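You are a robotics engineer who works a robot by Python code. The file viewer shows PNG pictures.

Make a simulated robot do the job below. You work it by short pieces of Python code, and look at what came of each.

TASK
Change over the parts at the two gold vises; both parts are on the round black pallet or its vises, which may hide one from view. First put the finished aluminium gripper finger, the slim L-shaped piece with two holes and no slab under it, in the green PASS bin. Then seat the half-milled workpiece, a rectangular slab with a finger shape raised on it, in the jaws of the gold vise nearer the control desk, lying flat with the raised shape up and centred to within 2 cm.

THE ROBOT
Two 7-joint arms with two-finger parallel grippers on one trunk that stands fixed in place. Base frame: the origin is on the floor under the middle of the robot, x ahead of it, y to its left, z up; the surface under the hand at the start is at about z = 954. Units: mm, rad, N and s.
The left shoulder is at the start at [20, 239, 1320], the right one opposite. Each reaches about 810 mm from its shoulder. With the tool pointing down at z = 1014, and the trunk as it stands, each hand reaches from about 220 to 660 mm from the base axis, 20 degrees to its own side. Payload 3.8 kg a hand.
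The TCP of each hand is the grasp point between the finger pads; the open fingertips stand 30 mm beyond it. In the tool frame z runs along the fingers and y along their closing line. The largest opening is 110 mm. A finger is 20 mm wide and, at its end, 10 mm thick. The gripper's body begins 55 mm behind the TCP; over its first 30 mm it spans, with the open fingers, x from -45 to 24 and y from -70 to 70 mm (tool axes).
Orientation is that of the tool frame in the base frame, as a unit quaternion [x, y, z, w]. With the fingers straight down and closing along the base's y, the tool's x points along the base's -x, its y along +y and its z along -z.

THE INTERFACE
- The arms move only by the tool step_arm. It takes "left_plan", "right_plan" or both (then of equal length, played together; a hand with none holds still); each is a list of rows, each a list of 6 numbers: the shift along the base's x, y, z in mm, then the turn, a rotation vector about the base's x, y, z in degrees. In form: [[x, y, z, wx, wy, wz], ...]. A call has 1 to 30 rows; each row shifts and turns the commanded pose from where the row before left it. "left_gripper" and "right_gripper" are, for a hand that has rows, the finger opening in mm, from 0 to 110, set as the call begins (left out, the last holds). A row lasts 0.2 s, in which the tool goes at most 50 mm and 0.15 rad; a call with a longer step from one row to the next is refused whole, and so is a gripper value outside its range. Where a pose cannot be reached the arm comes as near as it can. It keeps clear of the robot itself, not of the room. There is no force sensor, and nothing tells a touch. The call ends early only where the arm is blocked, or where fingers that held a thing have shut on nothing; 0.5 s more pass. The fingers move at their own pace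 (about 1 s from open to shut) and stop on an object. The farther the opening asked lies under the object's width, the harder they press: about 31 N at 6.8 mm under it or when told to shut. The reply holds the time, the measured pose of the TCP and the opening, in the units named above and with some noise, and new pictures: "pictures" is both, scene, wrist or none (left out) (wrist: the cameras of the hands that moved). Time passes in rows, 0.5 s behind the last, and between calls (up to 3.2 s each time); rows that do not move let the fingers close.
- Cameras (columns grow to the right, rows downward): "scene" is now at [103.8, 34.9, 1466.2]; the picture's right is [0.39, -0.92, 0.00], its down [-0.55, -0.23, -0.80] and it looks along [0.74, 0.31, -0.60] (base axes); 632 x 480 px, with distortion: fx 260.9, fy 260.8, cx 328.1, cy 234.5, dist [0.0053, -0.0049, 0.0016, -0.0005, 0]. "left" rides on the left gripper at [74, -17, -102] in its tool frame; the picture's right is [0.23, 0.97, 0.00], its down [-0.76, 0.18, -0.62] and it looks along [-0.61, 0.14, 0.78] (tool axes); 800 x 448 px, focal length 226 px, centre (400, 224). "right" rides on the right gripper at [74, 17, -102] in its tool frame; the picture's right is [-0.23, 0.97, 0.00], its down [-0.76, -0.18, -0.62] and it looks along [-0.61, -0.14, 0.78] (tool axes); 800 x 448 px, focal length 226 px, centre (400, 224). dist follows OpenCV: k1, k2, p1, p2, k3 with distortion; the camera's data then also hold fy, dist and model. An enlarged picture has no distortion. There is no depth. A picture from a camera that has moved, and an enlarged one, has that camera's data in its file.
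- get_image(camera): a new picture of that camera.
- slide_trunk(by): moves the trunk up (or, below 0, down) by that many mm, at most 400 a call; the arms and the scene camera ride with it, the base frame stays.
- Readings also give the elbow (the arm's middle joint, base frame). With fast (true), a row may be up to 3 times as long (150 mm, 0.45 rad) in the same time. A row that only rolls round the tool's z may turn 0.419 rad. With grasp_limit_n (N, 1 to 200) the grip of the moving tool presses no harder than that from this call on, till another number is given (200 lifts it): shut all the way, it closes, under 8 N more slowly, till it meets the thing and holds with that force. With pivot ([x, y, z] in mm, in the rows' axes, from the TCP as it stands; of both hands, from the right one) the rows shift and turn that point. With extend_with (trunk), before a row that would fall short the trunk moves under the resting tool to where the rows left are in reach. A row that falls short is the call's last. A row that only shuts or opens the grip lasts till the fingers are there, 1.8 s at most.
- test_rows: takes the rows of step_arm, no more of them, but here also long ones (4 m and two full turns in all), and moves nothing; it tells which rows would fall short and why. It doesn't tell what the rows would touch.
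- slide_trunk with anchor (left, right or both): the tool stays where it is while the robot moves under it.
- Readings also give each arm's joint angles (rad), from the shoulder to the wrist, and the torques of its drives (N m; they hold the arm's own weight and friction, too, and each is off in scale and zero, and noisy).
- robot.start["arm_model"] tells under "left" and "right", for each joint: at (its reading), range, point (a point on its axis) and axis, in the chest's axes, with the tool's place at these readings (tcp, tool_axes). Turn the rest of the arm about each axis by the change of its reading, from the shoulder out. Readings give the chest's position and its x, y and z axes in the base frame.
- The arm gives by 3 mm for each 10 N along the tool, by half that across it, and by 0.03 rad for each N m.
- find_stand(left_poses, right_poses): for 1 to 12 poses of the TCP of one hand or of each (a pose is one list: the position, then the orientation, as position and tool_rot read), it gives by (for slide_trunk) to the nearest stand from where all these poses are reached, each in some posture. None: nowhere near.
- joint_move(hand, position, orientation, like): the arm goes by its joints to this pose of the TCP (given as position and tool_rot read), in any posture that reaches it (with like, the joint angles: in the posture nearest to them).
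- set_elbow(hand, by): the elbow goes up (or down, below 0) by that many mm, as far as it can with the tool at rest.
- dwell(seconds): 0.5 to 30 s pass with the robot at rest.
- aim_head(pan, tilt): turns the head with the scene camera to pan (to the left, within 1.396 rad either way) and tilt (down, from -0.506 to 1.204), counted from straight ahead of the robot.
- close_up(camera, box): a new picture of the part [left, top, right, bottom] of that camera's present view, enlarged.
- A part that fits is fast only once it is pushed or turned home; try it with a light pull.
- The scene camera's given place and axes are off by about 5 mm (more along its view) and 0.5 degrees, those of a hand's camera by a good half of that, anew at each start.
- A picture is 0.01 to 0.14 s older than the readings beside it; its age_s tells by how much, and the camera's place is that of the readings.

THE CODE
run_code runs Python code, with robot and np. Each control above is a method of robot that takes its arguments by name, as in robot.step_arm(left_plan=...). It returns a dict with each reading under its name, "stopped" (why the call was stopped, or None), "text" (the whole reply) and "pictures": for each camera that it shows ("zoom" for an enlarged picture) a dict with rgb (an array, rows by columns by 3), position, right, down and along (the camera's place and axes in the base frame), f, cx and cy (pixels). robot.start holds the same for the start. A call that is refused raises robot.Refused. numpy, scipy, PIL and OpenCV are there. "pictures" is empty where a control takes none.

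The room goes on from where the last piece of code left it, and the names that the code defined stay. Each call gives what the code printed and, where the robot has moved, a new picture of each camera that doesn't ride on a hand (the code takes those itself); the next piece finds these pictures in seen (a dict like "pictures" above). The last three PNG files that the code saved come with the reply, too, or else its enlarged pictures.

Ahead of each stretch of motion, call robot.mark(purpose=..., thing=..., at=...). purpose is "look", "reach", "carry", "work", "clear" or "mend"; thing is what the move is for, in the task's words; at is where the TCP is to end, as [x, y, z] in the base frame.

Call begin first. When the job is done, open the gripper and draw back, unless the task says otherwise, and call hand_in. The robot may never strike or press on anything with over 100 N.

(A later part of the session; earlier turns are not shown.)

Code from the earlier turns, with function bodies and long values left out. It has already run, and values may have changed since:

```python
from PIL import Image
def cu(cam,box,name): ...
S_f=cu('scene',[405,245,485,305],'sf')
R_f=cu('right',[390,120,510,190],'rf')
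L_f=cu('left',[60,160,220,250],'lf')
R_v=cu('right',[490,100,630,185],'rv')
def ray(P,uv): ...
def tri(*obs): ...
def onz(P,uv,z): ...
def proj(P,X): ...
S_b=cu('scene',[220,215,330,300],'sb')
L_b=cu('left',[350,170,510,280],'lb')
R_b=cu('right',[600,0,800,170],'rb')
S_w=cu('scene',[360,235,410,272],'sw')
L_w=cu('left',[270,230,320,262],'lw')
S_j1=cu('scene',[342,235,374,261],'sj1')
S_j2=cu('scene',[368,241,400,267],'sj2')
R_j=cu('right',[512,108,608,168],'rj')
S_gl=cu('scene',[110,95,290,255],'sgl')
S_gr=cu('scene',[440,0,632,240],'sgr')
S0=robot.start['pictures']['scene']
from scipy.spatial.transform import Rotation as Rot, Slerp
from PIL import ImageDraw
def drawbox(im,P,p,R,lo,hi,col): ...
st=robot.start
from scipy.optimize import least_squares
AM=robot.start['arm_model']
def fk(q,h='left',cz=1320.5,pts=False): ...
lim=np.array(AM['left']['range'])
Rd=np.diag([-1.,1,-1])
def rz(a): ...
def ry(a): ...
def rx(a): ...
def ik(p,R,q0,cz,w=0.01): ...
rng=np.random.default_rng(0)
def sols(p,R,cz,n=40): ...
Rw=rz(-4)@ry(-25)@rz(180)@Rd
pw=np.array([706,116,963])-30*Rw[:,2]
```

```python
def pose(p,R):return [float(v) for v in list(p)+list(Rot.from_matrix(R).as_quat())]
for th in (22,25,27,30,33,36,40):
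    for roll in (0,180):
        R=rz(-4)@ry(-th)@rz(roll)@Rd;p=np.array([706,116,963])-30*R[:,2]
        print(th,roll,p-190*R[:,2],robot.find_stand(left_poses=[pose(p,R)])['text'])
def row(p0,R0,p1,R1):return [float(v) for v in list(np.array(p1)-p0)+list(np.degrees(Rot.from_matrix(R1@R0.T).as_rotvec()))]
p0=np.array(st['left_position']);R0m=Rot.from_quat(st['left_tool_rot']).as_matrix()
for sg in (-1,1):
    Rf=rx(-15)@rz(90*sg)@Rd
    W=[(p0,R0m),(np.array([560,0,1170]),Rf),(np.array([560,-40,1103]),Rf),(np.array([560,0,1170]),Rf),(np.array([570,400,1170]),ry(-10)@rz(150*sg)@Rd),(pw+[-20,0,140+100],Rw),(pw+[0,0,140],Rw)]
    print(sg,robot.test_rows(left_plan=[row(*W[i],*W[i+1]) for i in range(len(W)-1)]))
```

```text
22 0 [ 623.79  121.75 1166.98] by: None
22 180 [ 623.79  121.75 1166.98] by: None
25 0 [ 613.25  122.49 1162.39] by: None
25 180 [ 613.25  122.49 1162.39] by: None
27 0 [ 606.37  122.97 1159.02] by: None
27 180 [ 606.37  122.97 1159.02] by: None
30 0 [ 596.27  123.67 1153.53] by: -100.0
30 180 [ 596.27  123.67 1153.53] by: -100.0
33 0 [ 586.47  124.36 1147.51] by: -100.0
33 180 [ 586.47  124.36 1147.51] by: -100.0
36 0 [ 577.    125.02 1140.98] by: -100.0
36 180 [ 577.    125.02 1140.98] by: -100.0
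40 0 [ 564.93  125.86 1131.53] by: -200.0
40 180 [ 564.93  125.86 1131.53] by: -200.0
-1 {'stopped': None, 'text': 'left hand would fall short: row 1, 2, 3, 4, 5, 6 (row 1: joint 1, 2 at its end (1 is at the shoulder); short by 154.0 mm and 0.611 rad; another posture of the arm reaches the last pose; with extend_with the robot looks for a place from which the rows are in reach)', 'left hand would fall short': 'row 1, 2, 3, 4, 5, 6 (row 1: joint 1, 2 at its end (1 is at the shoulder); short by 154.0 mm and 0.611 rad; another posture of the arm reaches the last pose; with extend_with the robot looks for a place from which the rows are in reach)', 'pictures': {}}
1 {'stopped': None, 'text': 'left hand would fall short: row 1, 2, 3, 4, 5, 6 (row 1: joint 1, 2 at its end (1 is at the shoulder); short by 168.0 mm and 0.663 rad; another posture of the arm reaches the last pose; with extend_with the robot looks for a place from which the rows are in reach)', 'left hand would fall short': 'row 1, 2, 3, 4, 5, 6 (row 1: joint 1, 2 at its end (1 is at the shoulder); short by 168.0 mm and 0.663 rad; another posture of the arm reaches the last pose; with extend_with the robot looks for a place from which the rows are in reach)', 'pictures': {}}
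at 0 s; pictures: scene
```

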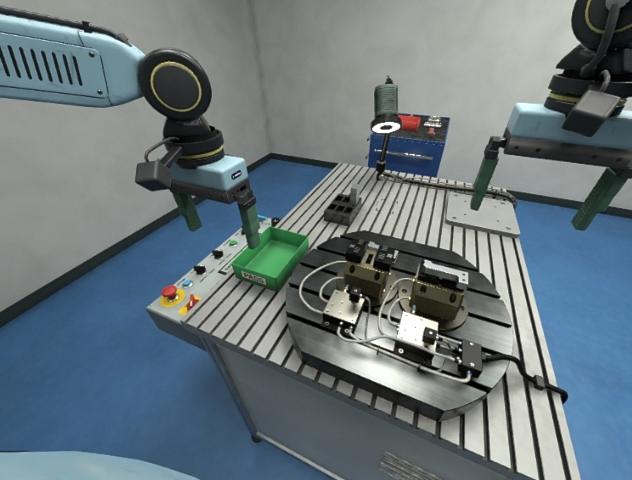

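```python
for n,s,r in [('near blk',(168,244),(505,163)),('near blk',(243,262),(423,181)),('farR',(347,157),(347,399)),('farR',(421,174),(275,411)),('farL',(189,117),(514,368)),('farL',(260,134),(440,378)),('jaw nl',(104,236),(566,142)),('shaft far',(216,148),(497,284))]:
    print(n,tri((S_f,s),(R_f,r)))
print('body chamfer',tri((R_f,(161,27)),(L_f,(271,73))),tri((R_f,(174,177)),(L_f,(228,152))))
Rf=rx(-12)@rz(90)@Rd;print(Rf)
tipf=np.array([560,-42,1074]);pf=tipf-30*Rf[:,2];ppre=pf-60*Rf[:,2]
print(pf,ppre,np.linalg.norm(pf-190*Rf[:,2]-[20,238.3,1320.5]))
qs=np.array(st['left_joint angles'])
for q in sorted(sols(ppre,Rf,1320.5,60),key=lambda q:q[2]):
    path=np.array([fk(qs+(q-qs)*s)[0] for s in np.linspace(0,1,41)])
    u=(ppre-p0)/np.linalg.norm(ppre-p0);d=path-p0;dev=np.linalg.norm(d-np.outer(np.clip(d@u,0,np.linalg.norm(ppre-p0)),u),axis=1)
    print(q,fk(q,pts=True)[2][3],dev.max().round(),path[:,2].min().round())
```

```text
near blk (array([ 546.9,   -5.8, 1061.7]), [1.1, 1.1])
near blk (array([ 546.3,  -25.1, 1062.9]), [1.3, 1.3])
farR (array([ 601.2,  -49.3, 1061.9]), [1.7, 1.7])
farR (array([ 599. ,  -68.3, 1064.3]), [1.9, 1.9])
farL (array([ 602.6,   -5.9, 1060.9]), [1.3, 1.3])
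farL (array([ 599.6,  -25.3, 1063.6]), [1.5, 1.5])
jaw nl (array([ 547. ,    9.9, 1057.8]), [1.6, 1.6])
shaft far (array([ 568.4,  -12.4, 1080.2]), [1.7, 1.7])
body chamfer (array([ 514.4,  -77.8, 1026.8]), [8.0, 8.0]) (array([ 540.6,  -83.8, 1042.9]), [2.1, 2.1])
[[-0.   -1.    0.  ]
 [-0.98  0.   -0.21]
 [ 0.21 -0.   -0.98]]
[ 560.    -35.76 1103.34] [ 560.    -23.29 1162.03] 589.5746658163625
[ 1.87 -0.03 -2.14  0.9  -0.81  1.2  -0.85] [ 332.25  203.12 1398.85] 291.0 1148.0
[ 1.8   0.   -1.98  0.9  -0.98  1.26 -0.8 ] [ 336.62  211.8  1383.17] 294.0 1152.0
[ 1.78  0.01 -1.92  0.9   2.1  -1.28  2.36] [ 338.02  214.6  1376.84] 165.0 1072.0
[ 1.75  0.02 -1.87  0.9  -1.1   1.31 -0.77] [ 339.19  216.53 1370.68] 297.0 1154.0
[ 1.75  0.02 -1.85  0.9  -1.12  1.32 -0.76] [ 339.53  217.11 1368.74] 297.0 1154.0
[ 1.72  0.03 -1.79  0.9   1.96 -1.34  2.39] [ 340.59  219.02 1362.03] 172.0 1071.0
[ 1.7   0.03 -1.75  0.9   1.92 -1.36  2.4 ] [ 341.18  219.91 1357.67] 174.0 1071.0
[ 1.68  0.04 -1.7   0.9  -1.27  1.38 -0.74] [ 341.82  220.62 1352.01] 301.0 1156.0
[ 1.67  0.04 -1.69  0.9  -1.28  1.39 -0.73] [ 342.02  220.86 1350.07] 302.0 1156.0
[ 1.67  0.04 -1.68  0.9   1.86 -1.39  2.41] [ 342.04  221.05 1350.01] 177.0 1070.0
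[ 1.65  0.04 -1.63  0.9  -1.34  1.42 -0.73] [ 342.55  221.4  1343.94] 303.0 1156.0
[ 1.64  0.04 -1.61  0.9  -1.36  1.43 -0.72] [ 342.77  221.55 1340.9 ] 304.0 1156.0
[ 1.61  0.04 -1.54  0.9  -1.42  1.46 -0.72] [ 343.15  221.57 1333.62] 306.0 1157.0
[ 1.6   0.04 -1.53  0.9  -1.43  1.46 -0.72] [ 343.2   221.53 1332.33] 306.0 1157.0
[ 1.6   0.04 -1.52  0.9  -1.45  1.47 -0.72] [ 343.24  221.46 1330.8 ] 306.0 1157.0
[ 1.59  0.04 -1.51  0.9   1.69 -1.47  2.43] [ 343.28  221.59 1329.91] 186.0 1068.0
[ 1.57  0.04 -1.45  0.9  -1.51  1.5  -0.71] [ 343.36  220.75 1322.7 ] 308.0 1157.0
[ 1.55  0.03 -1.41  0.9  -1.55  1.52 -0.71] [ 343.33  220.14 1318.41] 310.0 1157.0
[ 1.52  0.03 -1.34  0.9  -1.62  1.56 -0.71] [ 343.07  218.49 1310.12] 312.0 1157.0
[ 1.35 -0.05 -0.94  0.9   1.12 -1.75  2.38] [ 337.08  198.87 1267.78] 218.0 1057.0
[ 1.31 -0.08 -0.83  0.9  -2.13  1.8  -0.79] [ 334.15  190.37 1258.11] 328.0 1153.0
[ 1.3  -0.09 -0.8   0.9   0.98 -1.81  2.35] [ 333.33  188.26 1255.72] 227.0 1054.0
[ 1.24 -0.16 -0.61  0.9   0.76 -1.89  2.28] [ 326.56  170.05 1241.52] 240.0 1048.0
[ 1.19 -0.27 -0.36  0.9   0.46 -1.96  2.17] [ 316.21  143.49 1230.25] 258.0 1041.0
[ 1.16 -0.37 -0.14  0.9   0.2  -2.    2.05] [ 306.25  118.91 1227.32] 273.0 1035.0
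[ 1.16 -0.37 -0.14  0.9   0.2  -2.    2.05] [ 306.25  118.91 1227.32] 273.0 1035.0
[ 1.16 -0.37 -0.14  0.9   0.2  -2.    2.05] [ 306.25  118.91 1227.32] 273.0 1035.0
at 0 s; pictures: none, as the robot has not moved
```

```python
def evalp(pe,R,qg,cz=1320.5):
    q,e=ik(pe,R,np.array(qg),cz)
    path=np.array([fk(qs+(q-qs)*s)[0] for s in np.linspace(0,1,41)])
    Ln=np.linalg.norm(pe-p0);u=(pe-p0)/Ln;d=path-p0;dev=np.linalg.norm(d-np.outer(np.clip(d@u,0,Ln),u),axis=1)
    return q,round(e,1),dev.max().round(),(min(pe[2],p0[2])-path[:,2].min()).round(),path
for pe in ([560,-23,1162],[560,-10,1220],[560,100,1220],[580,200,1220],[520,100,1200]):
    pe=np.array(pe,float)
    for nm,R,qg in [('flip+90',Rf,[1.9,0,-2.2,1,-.8,1.2,-.85]),('unfl-90',rx(-12)@rz(-90)@Rd,[1.9,0,-2.2,1,2.3,-1.2,-.85])]:
        r=evalp(pe,R,qg);print(pe,nm,*r[:4])
print(evalp(np.array([560,-10,1220.]),Rf,[1.9,0,-2.2,1,-.8,1.2,-.85])[4][::4])
import inspect
print(inspect.getdoc(robot.joint_move))
```

```text
[ 560.  -23. 1162.] flip+90 [ 1.88 -0.04 -2.16  0.9  -0.78  1.19 -0.86] 0.0 290.0 14.0
[ 560.  -23. 1162.] unfl-90 [ 1.86 -0.03 -2.13  0.9   2.33 -1.2  -0.85] 0.0 155.0 90.0
[ 560.  -10. 1220.] flip+90 [ 1.95  0.   -2.09  0.89 -0.79  1.31 -0.86] 0.0 291.0 16.0
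[ 560.  -10. 1220.] unfl-90 [ 1.95  0.   -2.09  0.89  2.35 -1.31 -0.85] 0.0 146.0 117.0
[ 560.  100. 1220.] flip+90 [ 2.03  0.27 -2.18  1.13 -0.78  1.25 -0.96] 0.0 268.0 14.0
[ 560.  100. 1220.] unfl-90 [ 2.03  0.27 -2.18  1.13  2.36 -1.25 -0.96] 0.0 120.0 98.0
[ 580.  200. 1220.] flip+90 [ 2.01  0.42 -2.21  1.05 -0.8   1.33 -1.15] 0.0 274.0 24.0
[ 580.  200. 1220.] unfl-90 [ 2.01  0.42 -2.21  1.05  2.34 -1.33 -1.15] 0.0 134.0 115.0
[ 520.  100. 1200.] flip+90 [ 2.09  0.35 -2.22  1.39 -0.82  1.12 -0.84] 0.0 240.0 5.0
[ 520.  100. 1200.] unfl-90 [ 2.08  0.36 -2.21  1.39  2.31 -1.13 -0.84] 0.0 95.0 58.0
[[ 348.73  323.08 1236.71]
 [ 424.03  412.35 1246.58]
 [ 476.    491.62 1242.83]
 [ 523.35  526.52 1223.2 ]
 [ 578.79  497.02 1205.72]
 [ 632.6   401.36 1208.89]
 [ 658.19  257.23 1231.81]
 [ 637.    102.68 1250.33]
 [ 585.02  -12.06 1239.15]
 [ 549.09  -48.81 1209.25]
 [ 560.    -10.   1220.  ]]
None
at 0 s; pictures: none, as the robot has not moved
```

```python
for pe in ([455,150,1200],[480,110,1190],[490,80,1185],[470,80,1190],[500,50,1180],[450,100,1200]):
    pe=np.array(pe,float)
    for tl in (0,12):
      for qg in ([2.3,0.3,-2.5,1.5,-.5,1.0,-.85],[2.0,0.4,-2.0,1.5,-1.,1.2,-.85]):
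        r=evalp(pe,rx(-12)@ry(-tl)@rz(90)@Rd,qg);print(pe,tl,*r[:4])
```

```text
[ 455.  150. 1200.] 0 [ 2.37  0.43 -2.52  1.75 -0.66  0.9  -0.92] 0.0 192.0 5.0
[ 455.  150. 1200.] 0 [ 2.08  0.65 -2.06  1.75 -1.07  1.18 -0.65] 0.0 217.0 -0.0
[ 455.  150. 1200.] 12 [ 2.45  0.46 -2.56  1.93 -0.91  0.68 -0.68] 0.0 180.0 5.0
[ 455.  150. 1200.] 12 [ 2.13  0.71 -2.09  1.93 -1.31  1.04 -0.45] 0.0 205.0 0.0
[ 480.  110. 1190.] 0 [ 2.28  0.31 -2.48  1.61 -0.61  0.91 -0.92] 0.0 204.0 6.0
[ 480.  110. 1190.] 0 [ 2.02  0.51 -2.04  1.61 -1.05  1.16 -0.65] 0.0 227.0 -0.0
[ 480.  110. 1190.] 12 [ 2.39  0.3  -2.56  1.8  -0.78  0.64 -0.73] 0.0 186.0 8.0
[ 480.  110. 1190.] 12 [ 2.07  0.56 -2.08  1.8  -1.29  1.   -0.44] 0.0 213.0 1.0
[ 490.   80. 1185.] 0 [ 2.22  0.25 -2.42  1.54 -0.63  0.93 -0.87] 0.0 214.0 5.0
[ 490.   80. 1185.] 0 [ 1.99  0.42 -2.04  1.54 -1.04  1.15 -0.64] 0.0 232.0 0.0
[ 490.   80. 1185.] 12 [ 2.33  0.23 -2.5   1.72 -0.79  0.65 -0.68] 0.0 195.0 7.0
[ 490.   80. 1185.] 12 [ 2.06  0.46 -2.08  1.72 -1.27  0.98 -0.42] 0.0 217.0 1.0
[ 470.   80. 1190.] 0 [ 2.27  0.27 -2.42  1.63 -0.64  0.9  -0.83] 0.0 205.0 4.0
[ 470.   80. 1190.] 0 [ 2.03  0.45 -2.04  1.63 -1.05  1.13 -0.58] 0.0 223.0 -0.0
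[ 470.   80. 1190.] 12 [ 2.38  0.24 -2.51  1.81 -0.81  0.63 -0.63] 0.0 188.0 6.0
[ 470.   80. 1190.] 12 [ 2.09  0.49 -2.08  1.81 -1.29  0.97 -0.36] 0.0 210.0 0.0
[ 500.   50. 1180.] 0 [ 2.15  0.19 -2.35  1.44 -0.67  0.97 -0.82] 0.0 226.0 5.0
[ 500.   50. 1180.] 0 [ 1.97  0.32 -2.03  1.44 -1.02  1.14 -0.64] 0.0 239.0 1.0
[ 500.   50. 1180.] 12 [ 2.27  0.18 -2.44  1.64 -0.83  0.69 -0.62] 0.0 206.0 6.0
[ 500.   50. 1180.] 12 [ 2.04  0.36 -2.08  1.64 -1.24  0.96 -0.41] 0.0 223.0 1.0
[ 450.  100. 1200.] 0 [ 2.36  0.31 -2.48  1.74 -0.6   0.86 -0.85] 0.0 193.0 4.0
[ 450.  100. 1200.] 0 [ 2.07  0.53 -2.05  1.74 -1.05  1.14 -0.56] 0.0 216.0 -0.0
[ 450.  100. 1200.] 12 [ 2.46  0.3  -2.54  1.91 -0.82  0.62 -0.63] 0.0 179.0 5.0
[ 450.  100. 1200.] 12 [ 2.13  0.57 -2.08  1.91 -1.3   0.99 -0.34] 0.0 203.0 -0.0
at 0 s; pictures: none, as the robot has not moved
```

```python
from scipy.interpolate import PchipInterpolator
def mkrows(W,v=38,w=0.12,nmin=2):
    # smooth path through poses W, eased at both ends
    P=np.array([a for a,b in W],float);Rs=Rot.from_matrix([b for a,b in W])
    c=[max(np.linalg.norm(P[i+1]-P[i])/v,(Rs[i+1]*Rs[i].inv()).magnitude()/w,1e-3) for i in range(len(W)-1)]
    T=np.r_[0,np.cumsum(c)];f=PchipInterpolator(T,P);sl=Slerp(T,Rs)
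    n=max(nmin,int(np.ceil(T[-1]+1)))
    while True:
        sp=np.ones(n)
        if n>=3: sp[0]=sp[-1]=.45
        if n>=6: sp[1]=sp[-2]=.85
        s=np.clip(np.r_[0,np.cumsum(sp)]/sp.sum()*T[-1],0,T[-1])
        pp=f(s);rr=sl(s).as_matrix()
        rows=[row(pp[i],rr[i],pp[i+1],rr[i+1]) for i in range(n)]
        a=np.array(rows)
        if np.linalg.norm(a[:,:3],axis=1).max()<49 and np.linalg.norm(a[:,3:],axis=1).max()<8.4: return rows
        n+=1
def cur(r):return np.array(r['left_position'],float),Rot.from_quat(r['left_tool_rot']).as_matrix()
rr=mkrows([(np.zeros(3),Rd),(np.array([-40,-115,0]),Rd)])
t=robot.test_rows(right_plan=rr);print(t['text'])
pe=np.array([460,130,1195.]);Re=rx(-12)@ry(-12)@rz(90)@Rd
qe=evalp(pe,Re,[2.33,0.46,-2.38,1.88,-1.0,0.8,-0.58]);print(qe[:4])
if 'would fall short: row' not in t['text']:
    robot.mark(purpose='clear',thing='room for the left hand at the finished gripper finger',at=[437,-209,1304])
    r=robot.step_arm(right_plan=rr);print(r['stopped'],r['right_position'])
    robot.mark(purpose='reach',thing='finished aluminium gripper finger',at=[float(x) for x in pf])
    r=robot.joint_move(hand='left',position=list(pe),orientation=pose(pe,Re)[3:],like=[float(x) for x in qe[0]])
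    print(r['text'])
```

```text
every row is in reach
(array([ 2.34,  0.49, -2.4 ,  1.9 , -1.06,  0.77, -0.54]), np.float64(0.0), np.float64(191.0), np.float64(3.0))
None [436.7, -210.2, 1304.1]
t: 7.2
left_position: [461.4, 128.9, 1195.5]
left_tool_rot: [0.707, -0.692, 0.149, 0.0]
left_gripper_width: 109.8
left_joint angles: [2.307, 0.524, -2.354, 1.895, -1.112, 0.806, -0.517]
left_joint torques: [13.74, -0.98, 5.64, -3.97, 0.0, -0.39, 0.03]
left_elbow: [251.0, 380.1, 1498.2]
right_position: [436.9, -210.3, 1303.7]
right_tool_rot: [0.001, 1.0, 0.002, 0.0]
right_gripper_width: 109.9
right_joint angles: [2.121, 0.738, -1.782, 1.709, -1.152, 1.679, -2.189]
right_joint torques: [14.68, -2.0, 6.43, -2.67, 0.08, -0.02, -0.17]
right_elbow: [243.6, -435.5, 1449.3]
trunk travel left (down, up): [-417.0, 153.0]
chest position: [0.0, 0.5, 1320.0]
chest axes: [[1.0, 0.0, 0.0001], [0.0, 1.0, 0.0001], [-0.0001, -0.0001, 1.0]]
head pan, tilt: [0.4, 0.644]
at 7 s; pictures: scene
```

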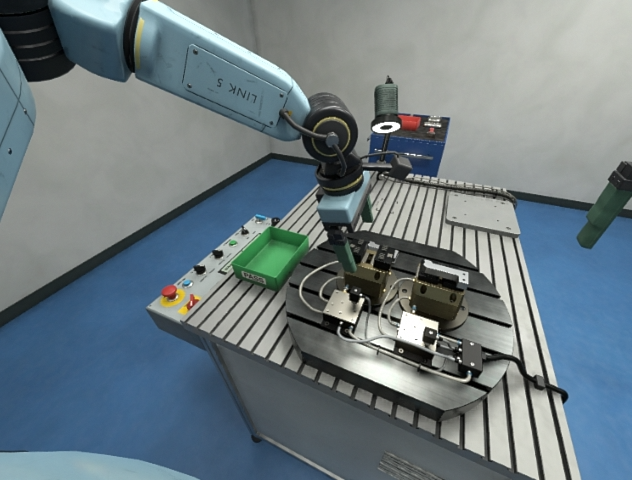

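```python
def gi(cam,name):
    z=robot.get_image(camera=cam)['pictures'][cam];Image.fromarray(z['rgb']).save(name+'.png');return z
L1=gi('left','l1');R1=gi('right','r1')
pc,Rc=cur(r)
Rb=ry(-12)@rz(180)@Rd
def test(W):return robot.test_rows(left_plan=[row(*W[i],*W[i+1]) for i in range(len(W)-1)])['text']
dz=np.array([0,0,130.])
for th in (22,24,26,28):
    Rw=rz(-4)@ry(-th)@rz(180)@Rd;pw=np.array([706,116,963])-30*Rw[:,2]
    Rp=rz(-86)@Rw
    W=[(pc,Rc),(ppre,Rf),(pf,Rf),(ppre,Rf),(np.array([575,420,1130.]),Rb),(np.array([580,420,950.])+dz,Rb),(np.array([580,400,1060.])+dz,Rb),(pw+[-5,0,130]+dz,Rw),(pw+dz,Rw),(pw+[-5,0,140]+dz,Rw),(np.array([572,130,1140.])+dz,Rp),(np.array([572,130,1105.])+dz,Rp)]
    print(th,test(W))
```

```text
22 every row is in reach
24 every row is in reach
26 every row is in reach
28 every row is in reach
at 7 s; pictures: scene, l1.png, r1.png
```

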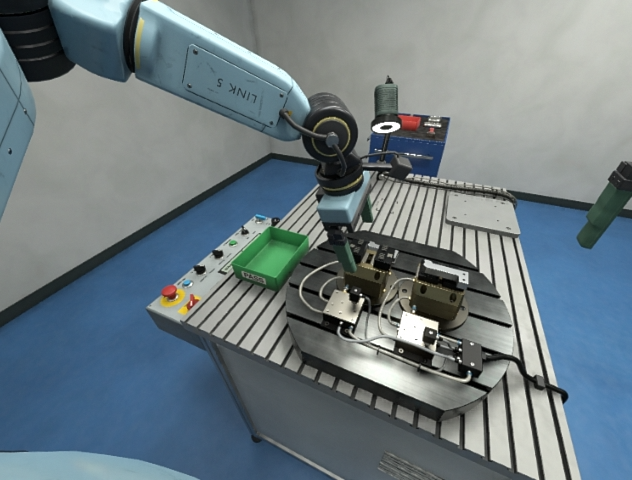

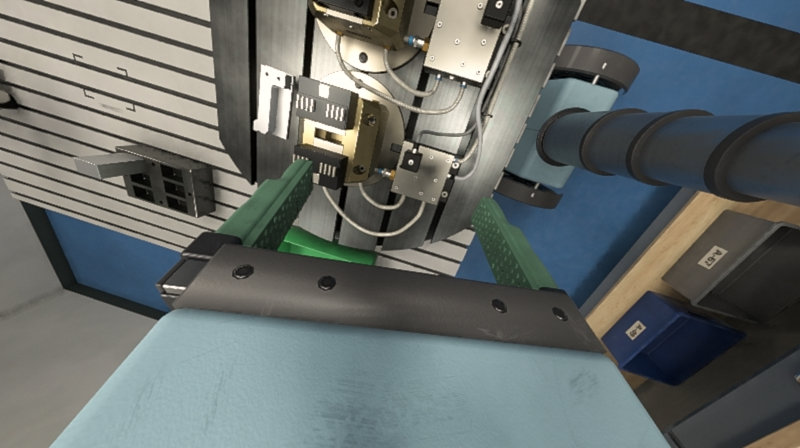

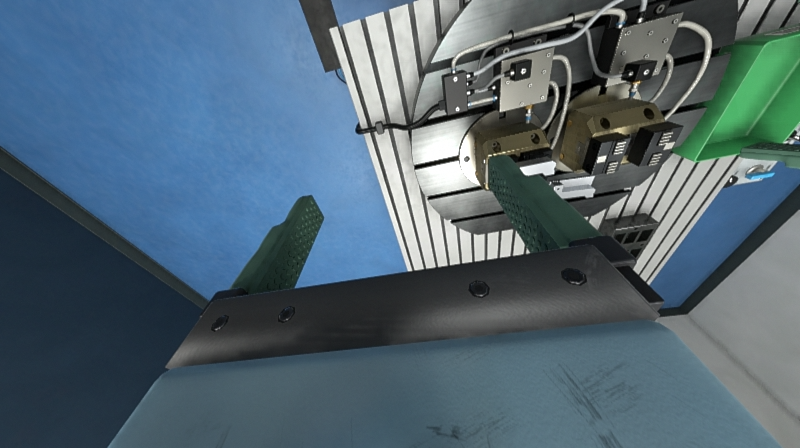

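```python
L1w=cu('left',[215,58,365,146],'l1w')
R1w=cu('right',[540,165,610,205],'r1w')
L1v=cu('left',[250,70,420,195],'l1v')
```

```text
l1w {'position': array([ 455.1,   80.2, 1311.7]), 'right': array([-0.95, -0.26, -0.15]), 'down': array([-0.3 ,  0.87,  0.4 ]), 'along': array([ 0.03,  0.43, -0.9 ]), 'f': 1152.5, 'cx': 960.0, 'cy': 845.1, 'age_s': 0.106} (448, 800, 3)
r1w {'position': array([ 361.3, -193.1, 1405. ]), 'right': array([0.23, 0.97, 0.  ]), 'down': array([ 0.76, -0.18,  0.62]), 'along': array([ 0.61, -0.14, -0.78]), 'f': 2535.5, 'cx': -1560.0, 'cy': 660.8, 'age_s': 0.104} (448, 800, 3)
l1v {'position': array([ 455.1,   80.2, 1311.7]), 'right': array([-0.95, -0.26, -0.15]), 'down': array([-0.3 ,  0.87,  0.4 ]), 'along': array([ 0.03,  0.43, -0.9 ]), 'f': 811.4, 'cx': 633.0, 'cy': 551.9, 'age_s': 0.106} (448, 800, 3)
at 7 s; pictures: l1w.png, r1w.png, l1v.png
```

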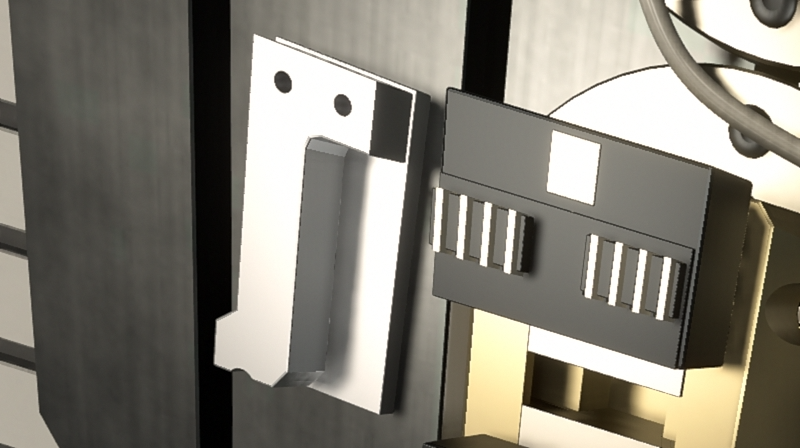

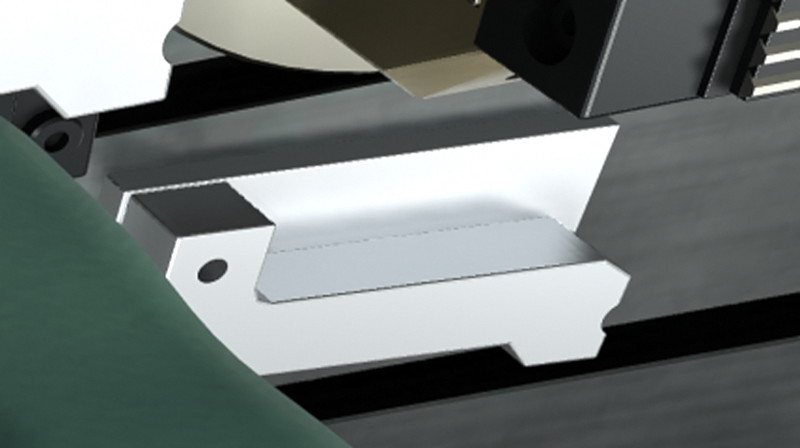

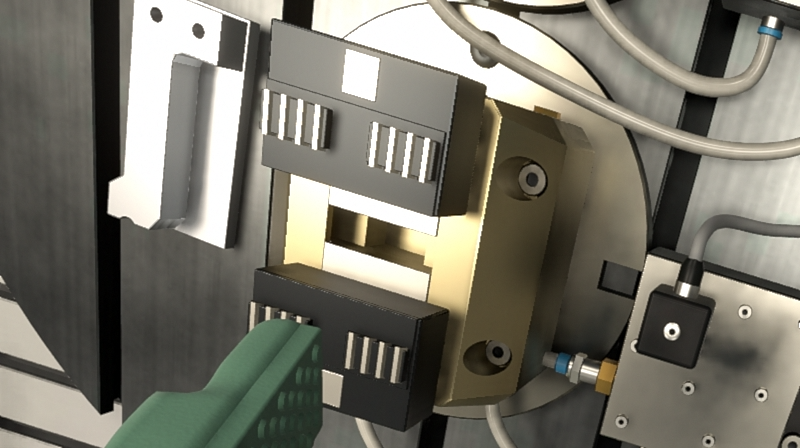

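```python
print('slab nr top',tri((L1w,(417,92)),(R1w,(124,193)),(S_w,(434,357))))
print('slab nl top',tri((L1w,(380,414)),(R1w,(619,125)),(L_w,(436,204)),(R_v,(293,370))))
print('slab fr top',tri((L1w,(276,38)),(S_w,(483,249))))
print('raised nr',tri((L1w,(376,81)),(R1w,(178,237)),(S_w,(442,296))))
print('raised fr',tri((L1w,(254,34)),(S_w,(484,207))))
print('tip far',tri((L1w,(214,364)),(R1w,(597,357)),(S_w,(127,86))))
print('tip near',tri((L1w,(273,387)),(R1w,(631,275))))
for n,uv,z in [('nr',(417,92),960),('nl',(380,414),960),('fr',(276,38),960),('r nr',(376,81),976),('r fr',(254,34),976),('tipfar',(214,364),976),('tipnear',(273,387),976)]:print(n,onz(L1w,uv,z))
rows=mkrows([(pc,Rc),(ppre,Rf)])
robot.mark(purpose='reach',thing='finished aluminium gripper finger',at=[float(x) for x in pf])
r=robot.step_arm(left_plan=rows,left_gripper=50,pictures='wrist');print(r['text'])
L2=r['pictures']['left'];Image.fromarray(L2['rgb']).save('l2.png')
```

```text
slab nr top (array([669.6,  74.1, 963.4]), [1.6, 1.9, 1.7])
slab nl top (array([674. , 161.5, 966.1]), [2.2, 1.9, 1.4, 1.7])
slab fr top (array([713.3,  71.6, 962.1]), [1.5, 1.5])
raised nr (array([669.6,  74.9, 981.3]), [1.5, 2.0, 1.5])
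raised fr (array([706.2,  72.7, 980. ]), [1.3, 1.3])
tip far (array([715.3, 158.7, 982.2]), [1.8, 1.1, 1.4])
tip near (array([699.4, 162.5, 978.5]), [1.0, 1.0])
nr [672.3  75.6 960. ]
nl [678.6 165.2 960. ]
fr [714.4  72.9 960. ]
r nr [674.   76.1 976. ]
r fr [708.8  73.9 976. ]
tipfar [721.4 161.9 976. ]
tipnear [702.5 163.2 976. ]
t: 9.0
left_position: [558.1, -22.9, 1160.4]
left_tool_rot: [-0.703, 0.704, -0.07, -0.075]
left_gripper_width: 49.6
left_joint angles: [1.826, -0.01, -2.039, 0.897, -0.915, 1.244, -0.813]
left_joint torques: [19.46, 1.51, 4.56, -3.27, 0.03, -0.35, 0.1]
left_elbow: [333.7, 208.6, 1387.4]
right_position: [436.9, -210.2, 1303.7]
right_tool_rot: [0.001, 1.0, 0.002, 0.0]
right_gripper_width: 109.9
right_joint angles: [2.119, 0.738, -1.782, 1.709, -1.152, 1.679, -2.189]
right_joint torques: [14.37, -1.72, 6.13, -2.52, 0.16, -0.15, -0.01]
right_elbow: [243.6, -435.5, 1449.3]
left joints allow a turn about the tool's z of: [2.269, -4.014]
trunk travel left (down, up): [-417.0, 153.0]
chest position: [0.1, 0.6, 1320.5]
chest axes: [[1.0, -0.0001, 0.0], [0.0001, 1.0, 0.0], [0.0, 0.0, 1.0]]
head pan, tilt: [0.4, 0.644]
at 9 s; pictures: scene, l2.png
```

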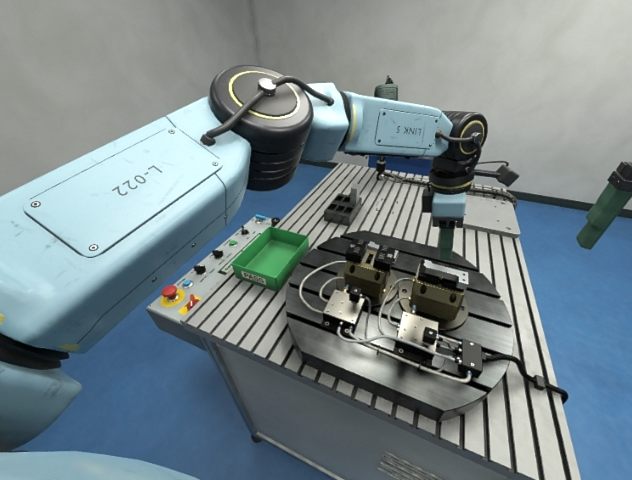

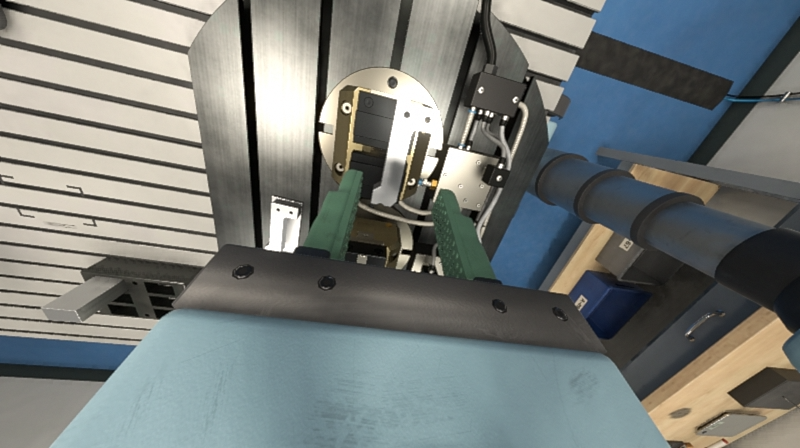

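```python
L2f=cu('left',[300,90,520,215],'l2f')
L2w=cu('left',[235,190,345,252],'l2w')
```

```text
l2f {'position': array([ 576.2,  -73.3, 1276.5]), 'right': array([-0.97, -0.22,  0.05]), 'down': array([-0.17,  0.87,  0.46]), 'along': array([-0.15,  0.43, -0.89]), 'f': 811.4, 'cx': 364.2, 'cy': 480.3, 'age_s': 0.124} (448, 800, 3)
l2w {'position': array([ 576.2,  -73.3, 1276.5]), 'right': array([-0.97, -0.22,  0.05]), 'down': array([-0.17,  0.87,  0.46]), 'along': array([-0.15,  0.43, -0.89]), 'f': 1635.8, 'cx': 1194.8, 'cy': 245.7, 'age_s': 0.124} (448, 800, 3)
at 9 s; pictures: l2f.png, l2w.png
```

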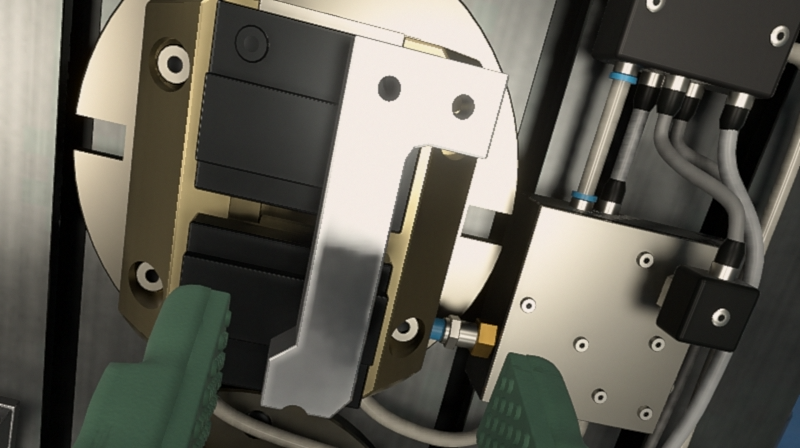

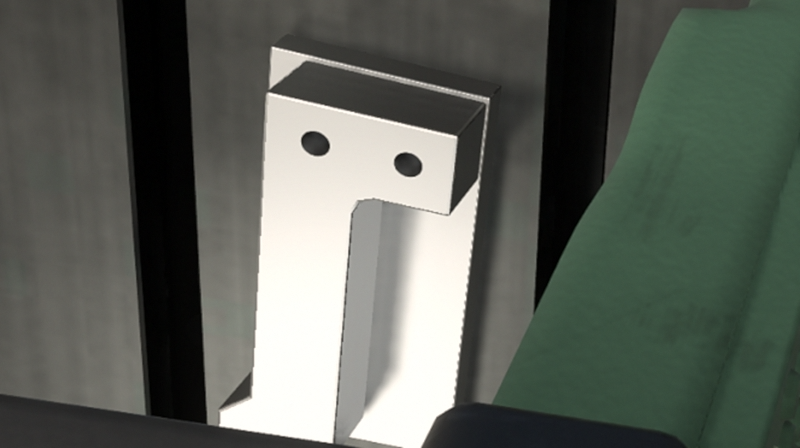

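```python
OBS={}
def ob(n,*a):OBS.setdefault(n,[]).extend(a)
for n,s,rr_,l,l2 in [('holefar',(464,234),(231,304),(157,282),(389,88)),('holenear',(464,279),(219,237),(121,234),(463,106)),('nr',(499,312),(177,212),(69,204),(508,74)),('fr',(499,220),(203,345),(143,302),(355,36)),('tipfar',(155,120),(571,293),(490,368),(261,408)),('nl',(424,294),(252,195),(146,214),(487,158)),('nsl',(166,177),(545,207),(441,307),(353,402))]:
    ob('f_'+n,('s',S_f,s),('r',R_f,rr_),('l',L_f,l),('l',L2f,l2))
ob('w_nr',('l',L1w,(417,92)),('r',R1w,(124,193)),('s',S_w,(434,357)),('l',L2w,(490,98)))
ob('w_nl',('l',L1w,(380,414)),('r',R1w,(619,125)),('l',L_w,(436,204)),('r',R_v,(293,370)))
ob('w_fr',('l',L1w,(276,38)),('s',S_w,(483,249)),('l',L2w,(271,47)))
ob('w_rnr',('l',L1w,(376,81)),('r',R1w,(178,237)),('s',S_w,(442,296)),('l',L2w,(457,136)))
ob('w_rfr',('l',L1w,(254,34)),('s',S_w,(484,207)),('l',L2w,(268,92)))
ob('w_rnl',('l',L1w,(369,155)),('r',R1w,(275,226)),('l',L2w,(449,215)))
ob('w_hn',('l',L1w,(343,104)),('r',R1w,(212,270)),('l',L2w,(408,165)))
ob('w_hf',('l',L1w,(283,82)),('l',L2w,(315,143)))
ob('w_tipfar',('l',L1w,(214,364)),('r',R1w,(597,357)),('s',S_w,(127,86)))
ob('w_bnr',('l',L1w,(430,95)),('s',S_w,(430,381)),('l',L2w,(499,86)))
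ob('sqR_nl',('s',S_j2,(362,274)),('r',R_j,(174,289)),('l',L1w,(595,206)))
ob('sqR_nr',('s',S_j2,(434,290)),('r',R_j,(117,301)),('l',L1w,(601,144)))
ob('sqR_fl',('s',S_j2,(375,234)),('r',R_j,(169,335)),('l',L1w,(547,192)))
ob('sqR_fr',('s',S_j2,(444,250)),('r',R_j,(113,347)),('l',L1w,(552,130)))
ob('iR_nl',('s',S_j2,(232,295)),('r',R_j,(290,181)),('l',L1w,(661,319)))
ob('iR_nr',('s',S_j2,(305,311)),('r',R_j,(225,192)),('l',L1w,(668,256)))
ob('iR_fl',('s',S_j2,(304,110)),('r',R_j,(251,415)),('l',L1w,(436,251)))
ob('iR_fr',('s',S_j2,(375,126)),('r',R_j,(193,427)),('l',L1w,(440,188)))
ob('iL_nl',('s',S_j1,(245,286)),('r',R_j,(633,108)),('l',L1v,(395,384)))
ob('iL_nr',('s',S_j1,(313,300)),('r',R_j,(565,120)),('l',L1v,(399,347)))
ob('iL_fl',('s',S_j1,(337,111)),('r',R_j,(565,351)))
ob('iL_fr',('s',S_j1,(405,125)),('r',R_j,(503,364)),('l',L1v,(254,302)))
ob('b_fr',('s',S_b,(502,118)),('l',L_b,(194,368)),('r',R_b,(378,409)))
ob('b_nr',('s',S_b,(319,353)),('l',L_b,(262,94)),('r',R_b,(518,82)))
CAL={c:np.zeros(6) for c in 'slr'}
def corr(c,P,k=None):
    k=CAL[c] if k is None else k
    M=np.array([P['right'],P['down'],P['along']]).T
    M2=M@Rot.from_rotvec(k[3:]/1000).as_matrix()
    Q={a:b for a,b in P.items()};Q['position']=np.array(P['position'])+M@k[:3];Q['right'],Q['down'],Q['along']=M2.T
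    return Q
def vkey(c,P):return (c,)+tuple((np.array(P['position'])/8).round().astype(int))
def bundle():
    global PT,VC
    names=list(OBS);X0=np.array([tri(*[(P,uv) for c,P,uv in OBS[n]])[0] for n in names])
    views=sorted({vkey(c,P) for n in names for c,P,uv in OBS[n]});nv=len(views)
    pics={id(P):(c,P) for n in names for c,P,uv in OBS[n]}
    def f(x):
        K={c:x[6*i:6*i+6] for i,c in enumerate('slr')};V=x[18:18+6*nv].reshape(-1,6);X=x[18+6*nv:].reshape(-1,3);res=[]
        Q={i:corr(c,P,K[c]+V[views.index(vkey(c,P))]) for i,(c,P) in pics.items()}
        for n,Xi in zip(names,X):
            for c,P,uv in OBS[n]:
                res+=list((proj(Q[id(P)],Xi)-uv)/(3 if n.startswith('b_') else 1.2))
        res+=list(K['s']/[4,4,6,8,8,8])+list(K['l']/[2,2,3,5,5,5])+list(K['r']/[2,2,3,5,5,5])+list((V/[.4,.4,.4,1.2,1.2,1.2]).ravel())
        return np.array(res)
    s=least_squares(f,np.r_[np.zeros(18+6*nv),X0.ravel()],loss='soft_l1')
    for i,c in enumerate('slr'):CAL[c]=s.x[6*i:6*i+6]
    VC=dict(zip(views,s.x[18:18+6*nv].reshape(-1,6)))
    PT=dict(zip(names,s.x[18+6*nv:].reshape(-1,3)));print('rms',np.sqrt(np.mean(s.fun**2)),CAL)
    for n in names:print(n,PT[n])
bundle()
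```

```text
rms 0.6688055332537255 {'s': array([ 1.1 ,  0.06, -4.39, -0.24, -1.83,  1.72]), 'l': array([ 1.18, -1.39, -2.16,  0.75,  1.48,  2.59]), 'r': array([ 2.02, -0.92,  1.95, -4.59, -1.1 , -2.92])}
f_holefar [ 558.29  -75.08 1081.33]
f_holenear [ 541.42  -75.15 1081.12]
f_nr [ 533.48  -83.45 1080.62]
f_fr [ 567.52  -83.36 1081.23]
f_tipfar [ 573.24    3.82 1081.6 ]
f_nl [ 533.26  -66.04 1080.17]
f_nsl [ 551.     -1.44 1080.77]
w_nr [669.63  72.08 963.44]
w_nl [675.52 161.   963.6 ]
w_fr [711.09  69.36 963.42]
w_rnr [669.93  72.95 981.23]
w_rfr [704.2   70.47 981.2 ]
w_rnl [671.28  90.41 980.88]
w_hn [678.68  80.48 981.5 ]
w_hf [695.91  79.45 981.25]
w_tipfar [716.28 157.25 981.47]
w_bnr [669.78  72.02 956.69]
sqR_nl [ 566.8    83.95 1068.86]
sqR_nr [ 566.76   73.06 1069.33]
sqR_fl [ 576.62   84.09 1068.99]
sqR_fr [ 576.75   73.39 1069.14]
iR_nl [ 547.64   99.91 1074.88]
iR_nr [ 548.18   88.75 1074.88]
iR_fl [ 595.64  100.25 1074.12]
iR_fr [ 595.54   88.91 1074.44]
iL_nl [ 548.03  159.32 1074.31]
iL_nr [ 547.93  148.07 1074.56]
iL_fl [ 595.4   159.37 1074.37]
iL_fr [ 595.33  147.8  1074.81]
b_fr [687.37 352.16 963.17]
b_nr [492.79 351.12 961.67]
at 9 s; pictures: none, as the robot has not moved
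```

```python
tipf=np.array([559.3,-42,1069.5]);pf=tipf-30*Rf[:,2]
robot.mark(purpose='reach',thing='finished aluminium gripper finger',at=[float(x) for x in pf])
r=robot.step_arm(left_plan=mkrows([cur(r),(pf,Rf)],v=22));print(r['stopped'],r['left_position'],pf,r['left_joint torques'])
if r['stopped'] is None and np.linalg.norm(cur(r)[0]-pf)<3:
    r=robot.step_arm(left_plan=[[0]*6],left_gripper=0,pictures='wrist');print(r['text'])
    Image.fromarray(r['pictures']['left']['rgb']).save('l3.png')
    L3f=cu('left',[290,100,530,235],'l3f')
```

```text
None [559.7, -36.5, 1098.6] [ 559.3   -35.76 1098.84] [18.84, 1.08, 4.63, -3.15, 0.06, -0.36, 0.02]
t: 10.8
left_position: [559.6, -35.8, 1100.3]
left_tool_rot: [-0.703, 0.704, -0.075, -0.072]
left_gripper_width: 16.3
left_joint angles: [1.716, -0.051, -2.065, 0.857, -0.965, 1.15, -0.813]
left_joint torques: [18.96, 0.66, 4.88, -3.09, 0.11, -0.3, 0.05]
left_elbow: [339.8, 196.4, 1355.2]
right_position: [436.9, -210.1, 1303.6]
right_tool_rot: [0.001, 1.0, 0.002, 0.0]
right_gripper_width: 109.9
right_joint angles: [2.119, 0.738, -1.782, 1.709, -1.152, 1.679, -2.189]
right_joint torques: [14.95, -1.58, 6.32, -2.41, 0.07, -0.08, -0.08]
right_elbow: [243.6, -435.5, 1449.3]
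left joints allow a turn about the tool's z of: [2.269, -4.014]
trunk travel left (down, up): [-417.0, 153.0]
chest position: [0.1, 0.6, 1320.5]
chest axes: [[1.0, 0.0, 0.0], [0.0, 1.0, 0.0], [0.0, 0.0, 1.0]]
head pan, tilt: [0.4, 0.644]
l3f {'position': array([ 576. ,  -85.4, 1215.9]), 'right': array([-0.97, -0.22,  0.04]), 'down': array([-0.18,  0.87,  0.45]), 'along': array([-0.14,  0.43, -0.89]), 'f': 751.3, 'cx': 366.8, 'cy': 411.5, 'age_s': 0.11} (448, 800, 3)
at 11 s; pictures: scene, l3.png, l3f.png
```

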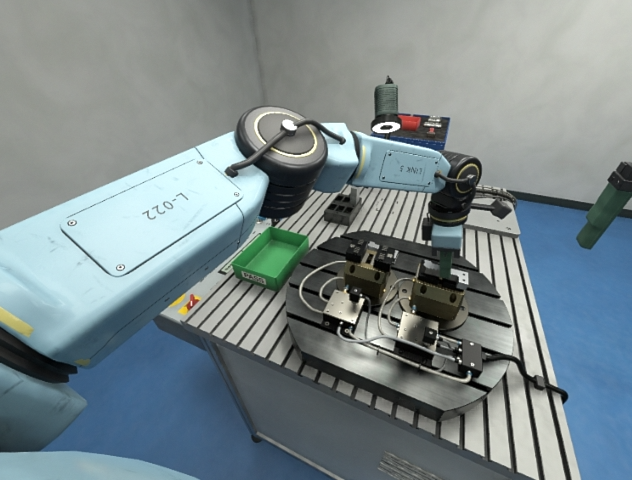

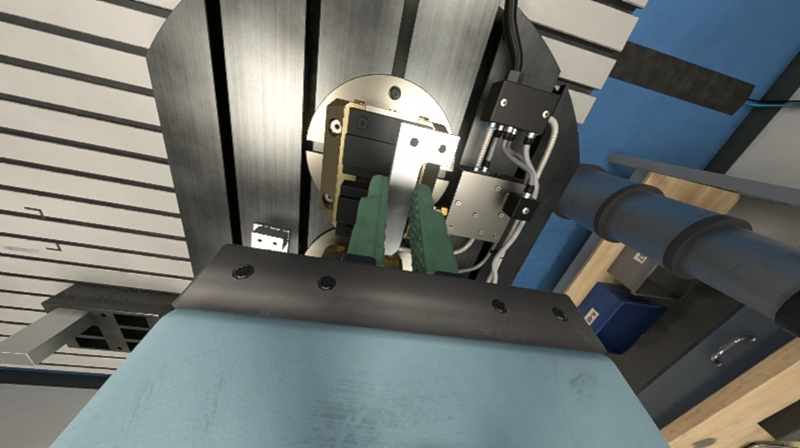

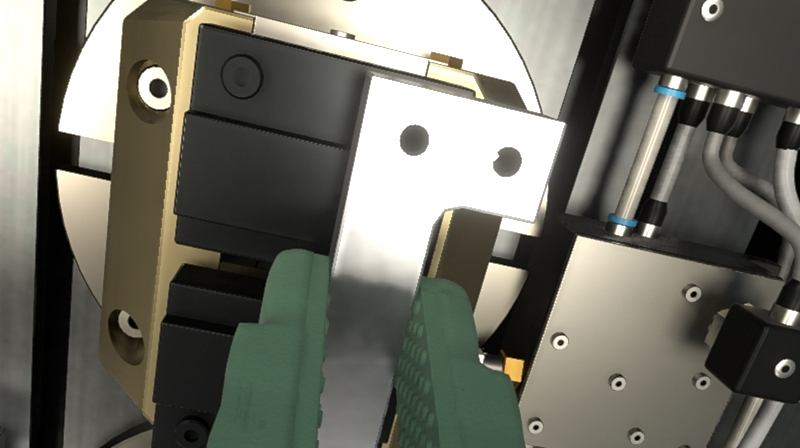

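```python
pc,Rc=cur(r)
W=[(pc,Rc),(pc+[0,4,40],Rf),(np.array([565,90,1172.]),rz(22)@Rf),(np.array([577,330,1150.]),rz(74)@Rf),(np.array([580,422,1110.]),Rb)]
rows=mkrows(W,v=40);print(len(rows),robot.test_rows(left_plan=rows)['text'])
robot.mark(purpose='carry',thing='finished aluminium gripper finger to the green PASS bin',at=[580,422,950])
r=robot.step_arm(left_plan=rows);print(r['stopped'],r['left_position'],r['left_gripper_width'])
L4=gi('left','l4')
L4b=cu('left',[250,20,570,240],'l4b')
if r['stopped'] is None and np.linalg.norm(cur(r)[0]-W[-1][0])<5:
    r=robot.slide_trunk(by=-110);print(r['text'])
    L5=gi('left','l5')
```

```text
16 every row is in reach
None [580.7, 423.2, 1108.6] 16.2
l4b {'position': array([ 630.4,  440.4, 1225. ]), 'right': array([ 0.22, -0.97,  0.05]), 'down': array([-0.88, -0.18,  0.45]), 'along': array([-0.43, -0.14, -0.89]), 'f': 461.0, 'cx': 379.6, 'cy': 415.4, 'age_s': 0.114} (448, 800, 3)
t: 16.3
left_position: [580.6, 422.5, 1001.3]
left_tool_rot: [0.994, 0.003, 0.108, -0.001]
left_gripper_width: 16.2
left_joint angles: [1.838, 0.833, -2.154, 1.159, -1.3, 1.093, 0.257]
left_joint torques: [16.56, -2.93, 6.08, -2.88, -0.17, -0.48, 0.04]
left_elbow: [251.0, 459.7, 1257.4]
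right_position: [436.4, -209.8, 1194.6]
right_tool_rot: [0.001, 1.0, 0.002, 0.0]
right_gripper_width: 109.9
right_joint angles: [2.115, 0.737, -1.775, 1.705, -1.154, 1.682, -2.189]
right_joint torques: [14.13, -1.37, 5.76, -1.97, -0.09, -0.11, -0.13]
right_elbow: [243.2, -432.0, 1338.1]
trunk travel left (down, up): [-307.0, 263.0]
chest position: [-0.4, -0.6, 1210.6]
chest axes: [[1.0, 0.0, 0.0001], [0.0, 1.0, 0.0], [-0.0001, 0.0, 1.0]]
head pan, tilt: [0.4, 0.644]
at 16 s; pictures: scene, l4.png, l4b.png, l5.png
```

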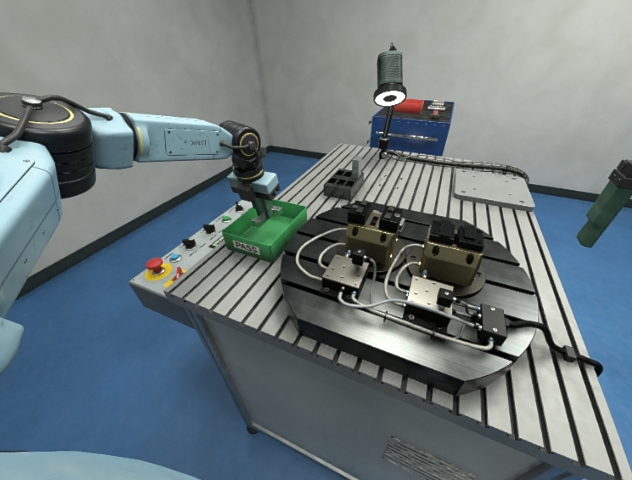

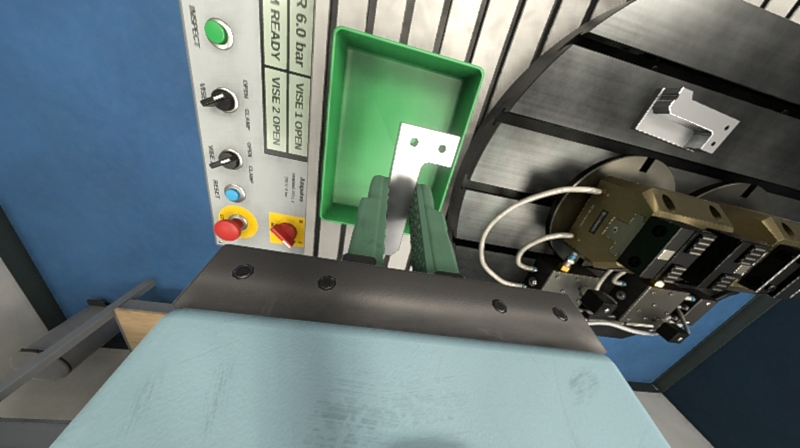

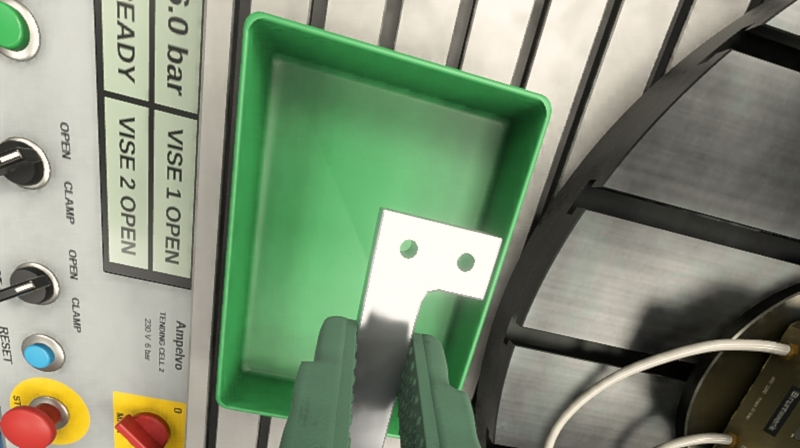

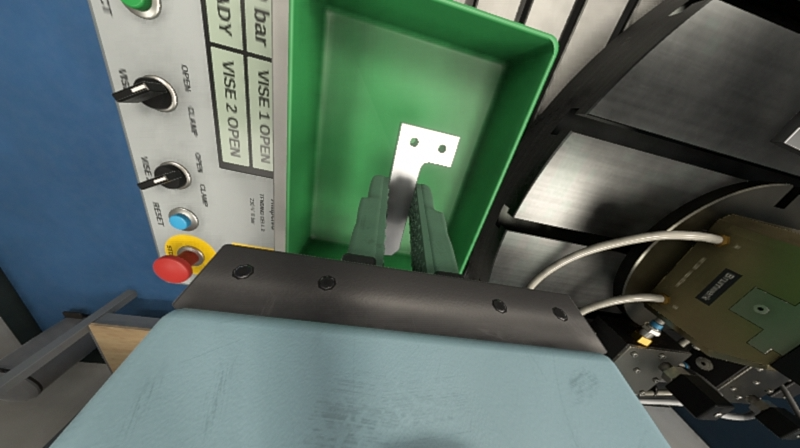

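```python
cl=lambda P:corr('l',P);cs=lambda P:corr('s',P);cr=lambda P:corr('r',P)
print('floor fl',tri((cl(L4b),(272,56)),(cl(L5),(325,8)),(cl(L_b),(408,333)),(cs(S_b),(299,141))))
print('floor fr',tri((cl(L4b),(508,123)),(cl(L5),(505,63))))
print('bot nr',tri((cs(S_b),(332,433)),(cl(L_b),(264,39))))
print('rim fr',tri((cl(L4b),(549,98)),(cl(L5),(557,38)),(cl(L_b),(194,368))))
S5b=cu('scene',[210,180,320,270],'s5b')
S5v=cu('scene',[325,190,425,270],'s5v')
```

```text
floor fl (array([686.2, 495.2, 904.1]), [1.8, 0.7, 2.1, 1.0])
floor fr (array([684.7, 357.6, 910.5]), [0.4, 0.4])
bot nr (array([493.6, 352. , 904.7]), [0.4, 0.4])
rim fr (array([690.7, 352.9, 959. ]), [1.4, 1.2, 0.2])
s5b {'position': array([ 103.6,   35. , 1356. ]), 'right': array([ 0.39, -0.92,  0.  ]), 'down': array([-0.55, -0.23, -0.8 ]), 'along': array([ 0.74,  0.31, -0.6 ]), 'f': 1387.6, 'cx': 651.0, 'cy': 290.0, 'age_s': 0.108} (479, 632, 3)
s5v {'position': array([ 103.6,   35. , 1356. ]), 'right': array([ 0.39, -0.92,  0.  ]), 'down': array([-0.55, -0.23, -0.8 ]), 'along': array([ 0.74,  0.31, -0.6 ]), 'f': 1559.6, 'cx': 35.4, 'cy': 266.7, 'age_s': 0.108} (479, 632, 3)
at 16 s; pictures: s5b.png, s5v.png
```

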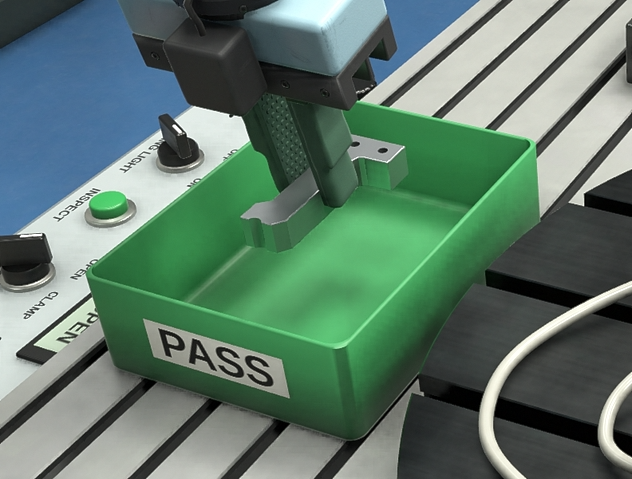

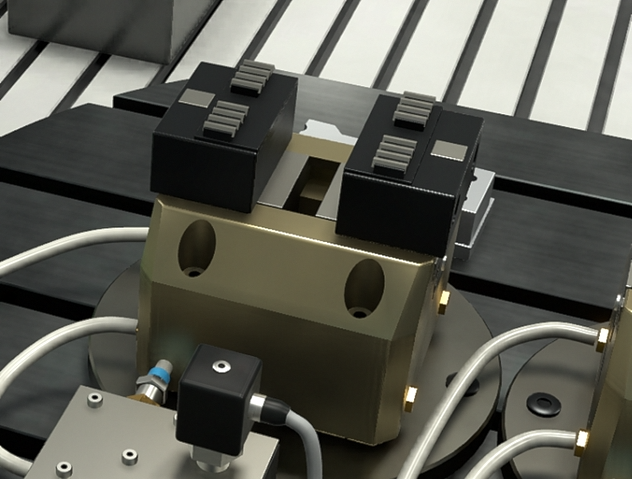

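```python
for a,b in [((143,319),(482,117)),((285,362),(328,89)),((288,401),(326,62)),((151,356),(475,93))]:print(tri((cs(S5b),a),(cl(L_b),b)))
pb=np.array([582,423,941.5])
robot.mark(purpose='carry',thing='finished aluminium gripper finger into the green PASS bin',at=[float(x) for x in pb])
r=robot.step_arm(left_plan=mkrows([cur(r),(pb,Rb)],v=16));print(r['stopped'],r['left_position'],r['left_joint torques'],r['left_gripper_width'])
L6f=cu('left',[290,100,530,235],'l6f')
S6b=cu('scene',[210,180,320,270],'s6b')
```

```text
(array([489.2, 463. , 947.7]), [0.6, 0.6])
(array([493.1, 384.9, 943.3]), [0.8, 0.8])
(array([489.1, 384. , 922.9]), [1.2, 1.2])
(array([488.2, 463.2, 925.5]), [0.9, 0.9])
None [582.1, 423.1, 941.9] [13.97, -1.85, 4.61, -1.85, 0.08, -0.29, 0.09] 16.2
l6f {'position': array([ 632.4,  440.3, 1058.4]), 'right': array([ 0.22, -0.97,  0.05]), 'down': array([-0.87, -0.17,  0.45]), 'along': array([-0.43, -0.14, -0.89]), 'f': 751.3, 'cx': 366.8, 'cy': 411.5, 'age_s': 0.117} (448, 800, 3)
s6b {'position': array([ 103.3,   34.7, 1356. ]), 'right': array([ 0.39, -0.92, -0.  ]), 'down': array([-0.55, -0.23, -0.8 ]), 'along': array([ 0.74,  0.31, -0.6 ]), 'f': 1387.6, 'cx': 651.0, 'cy': 290.0, 'age_s': 0.12} (479, 632, 3)
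at 18 s; pictures: scene, l6f.png, s6b.png
```

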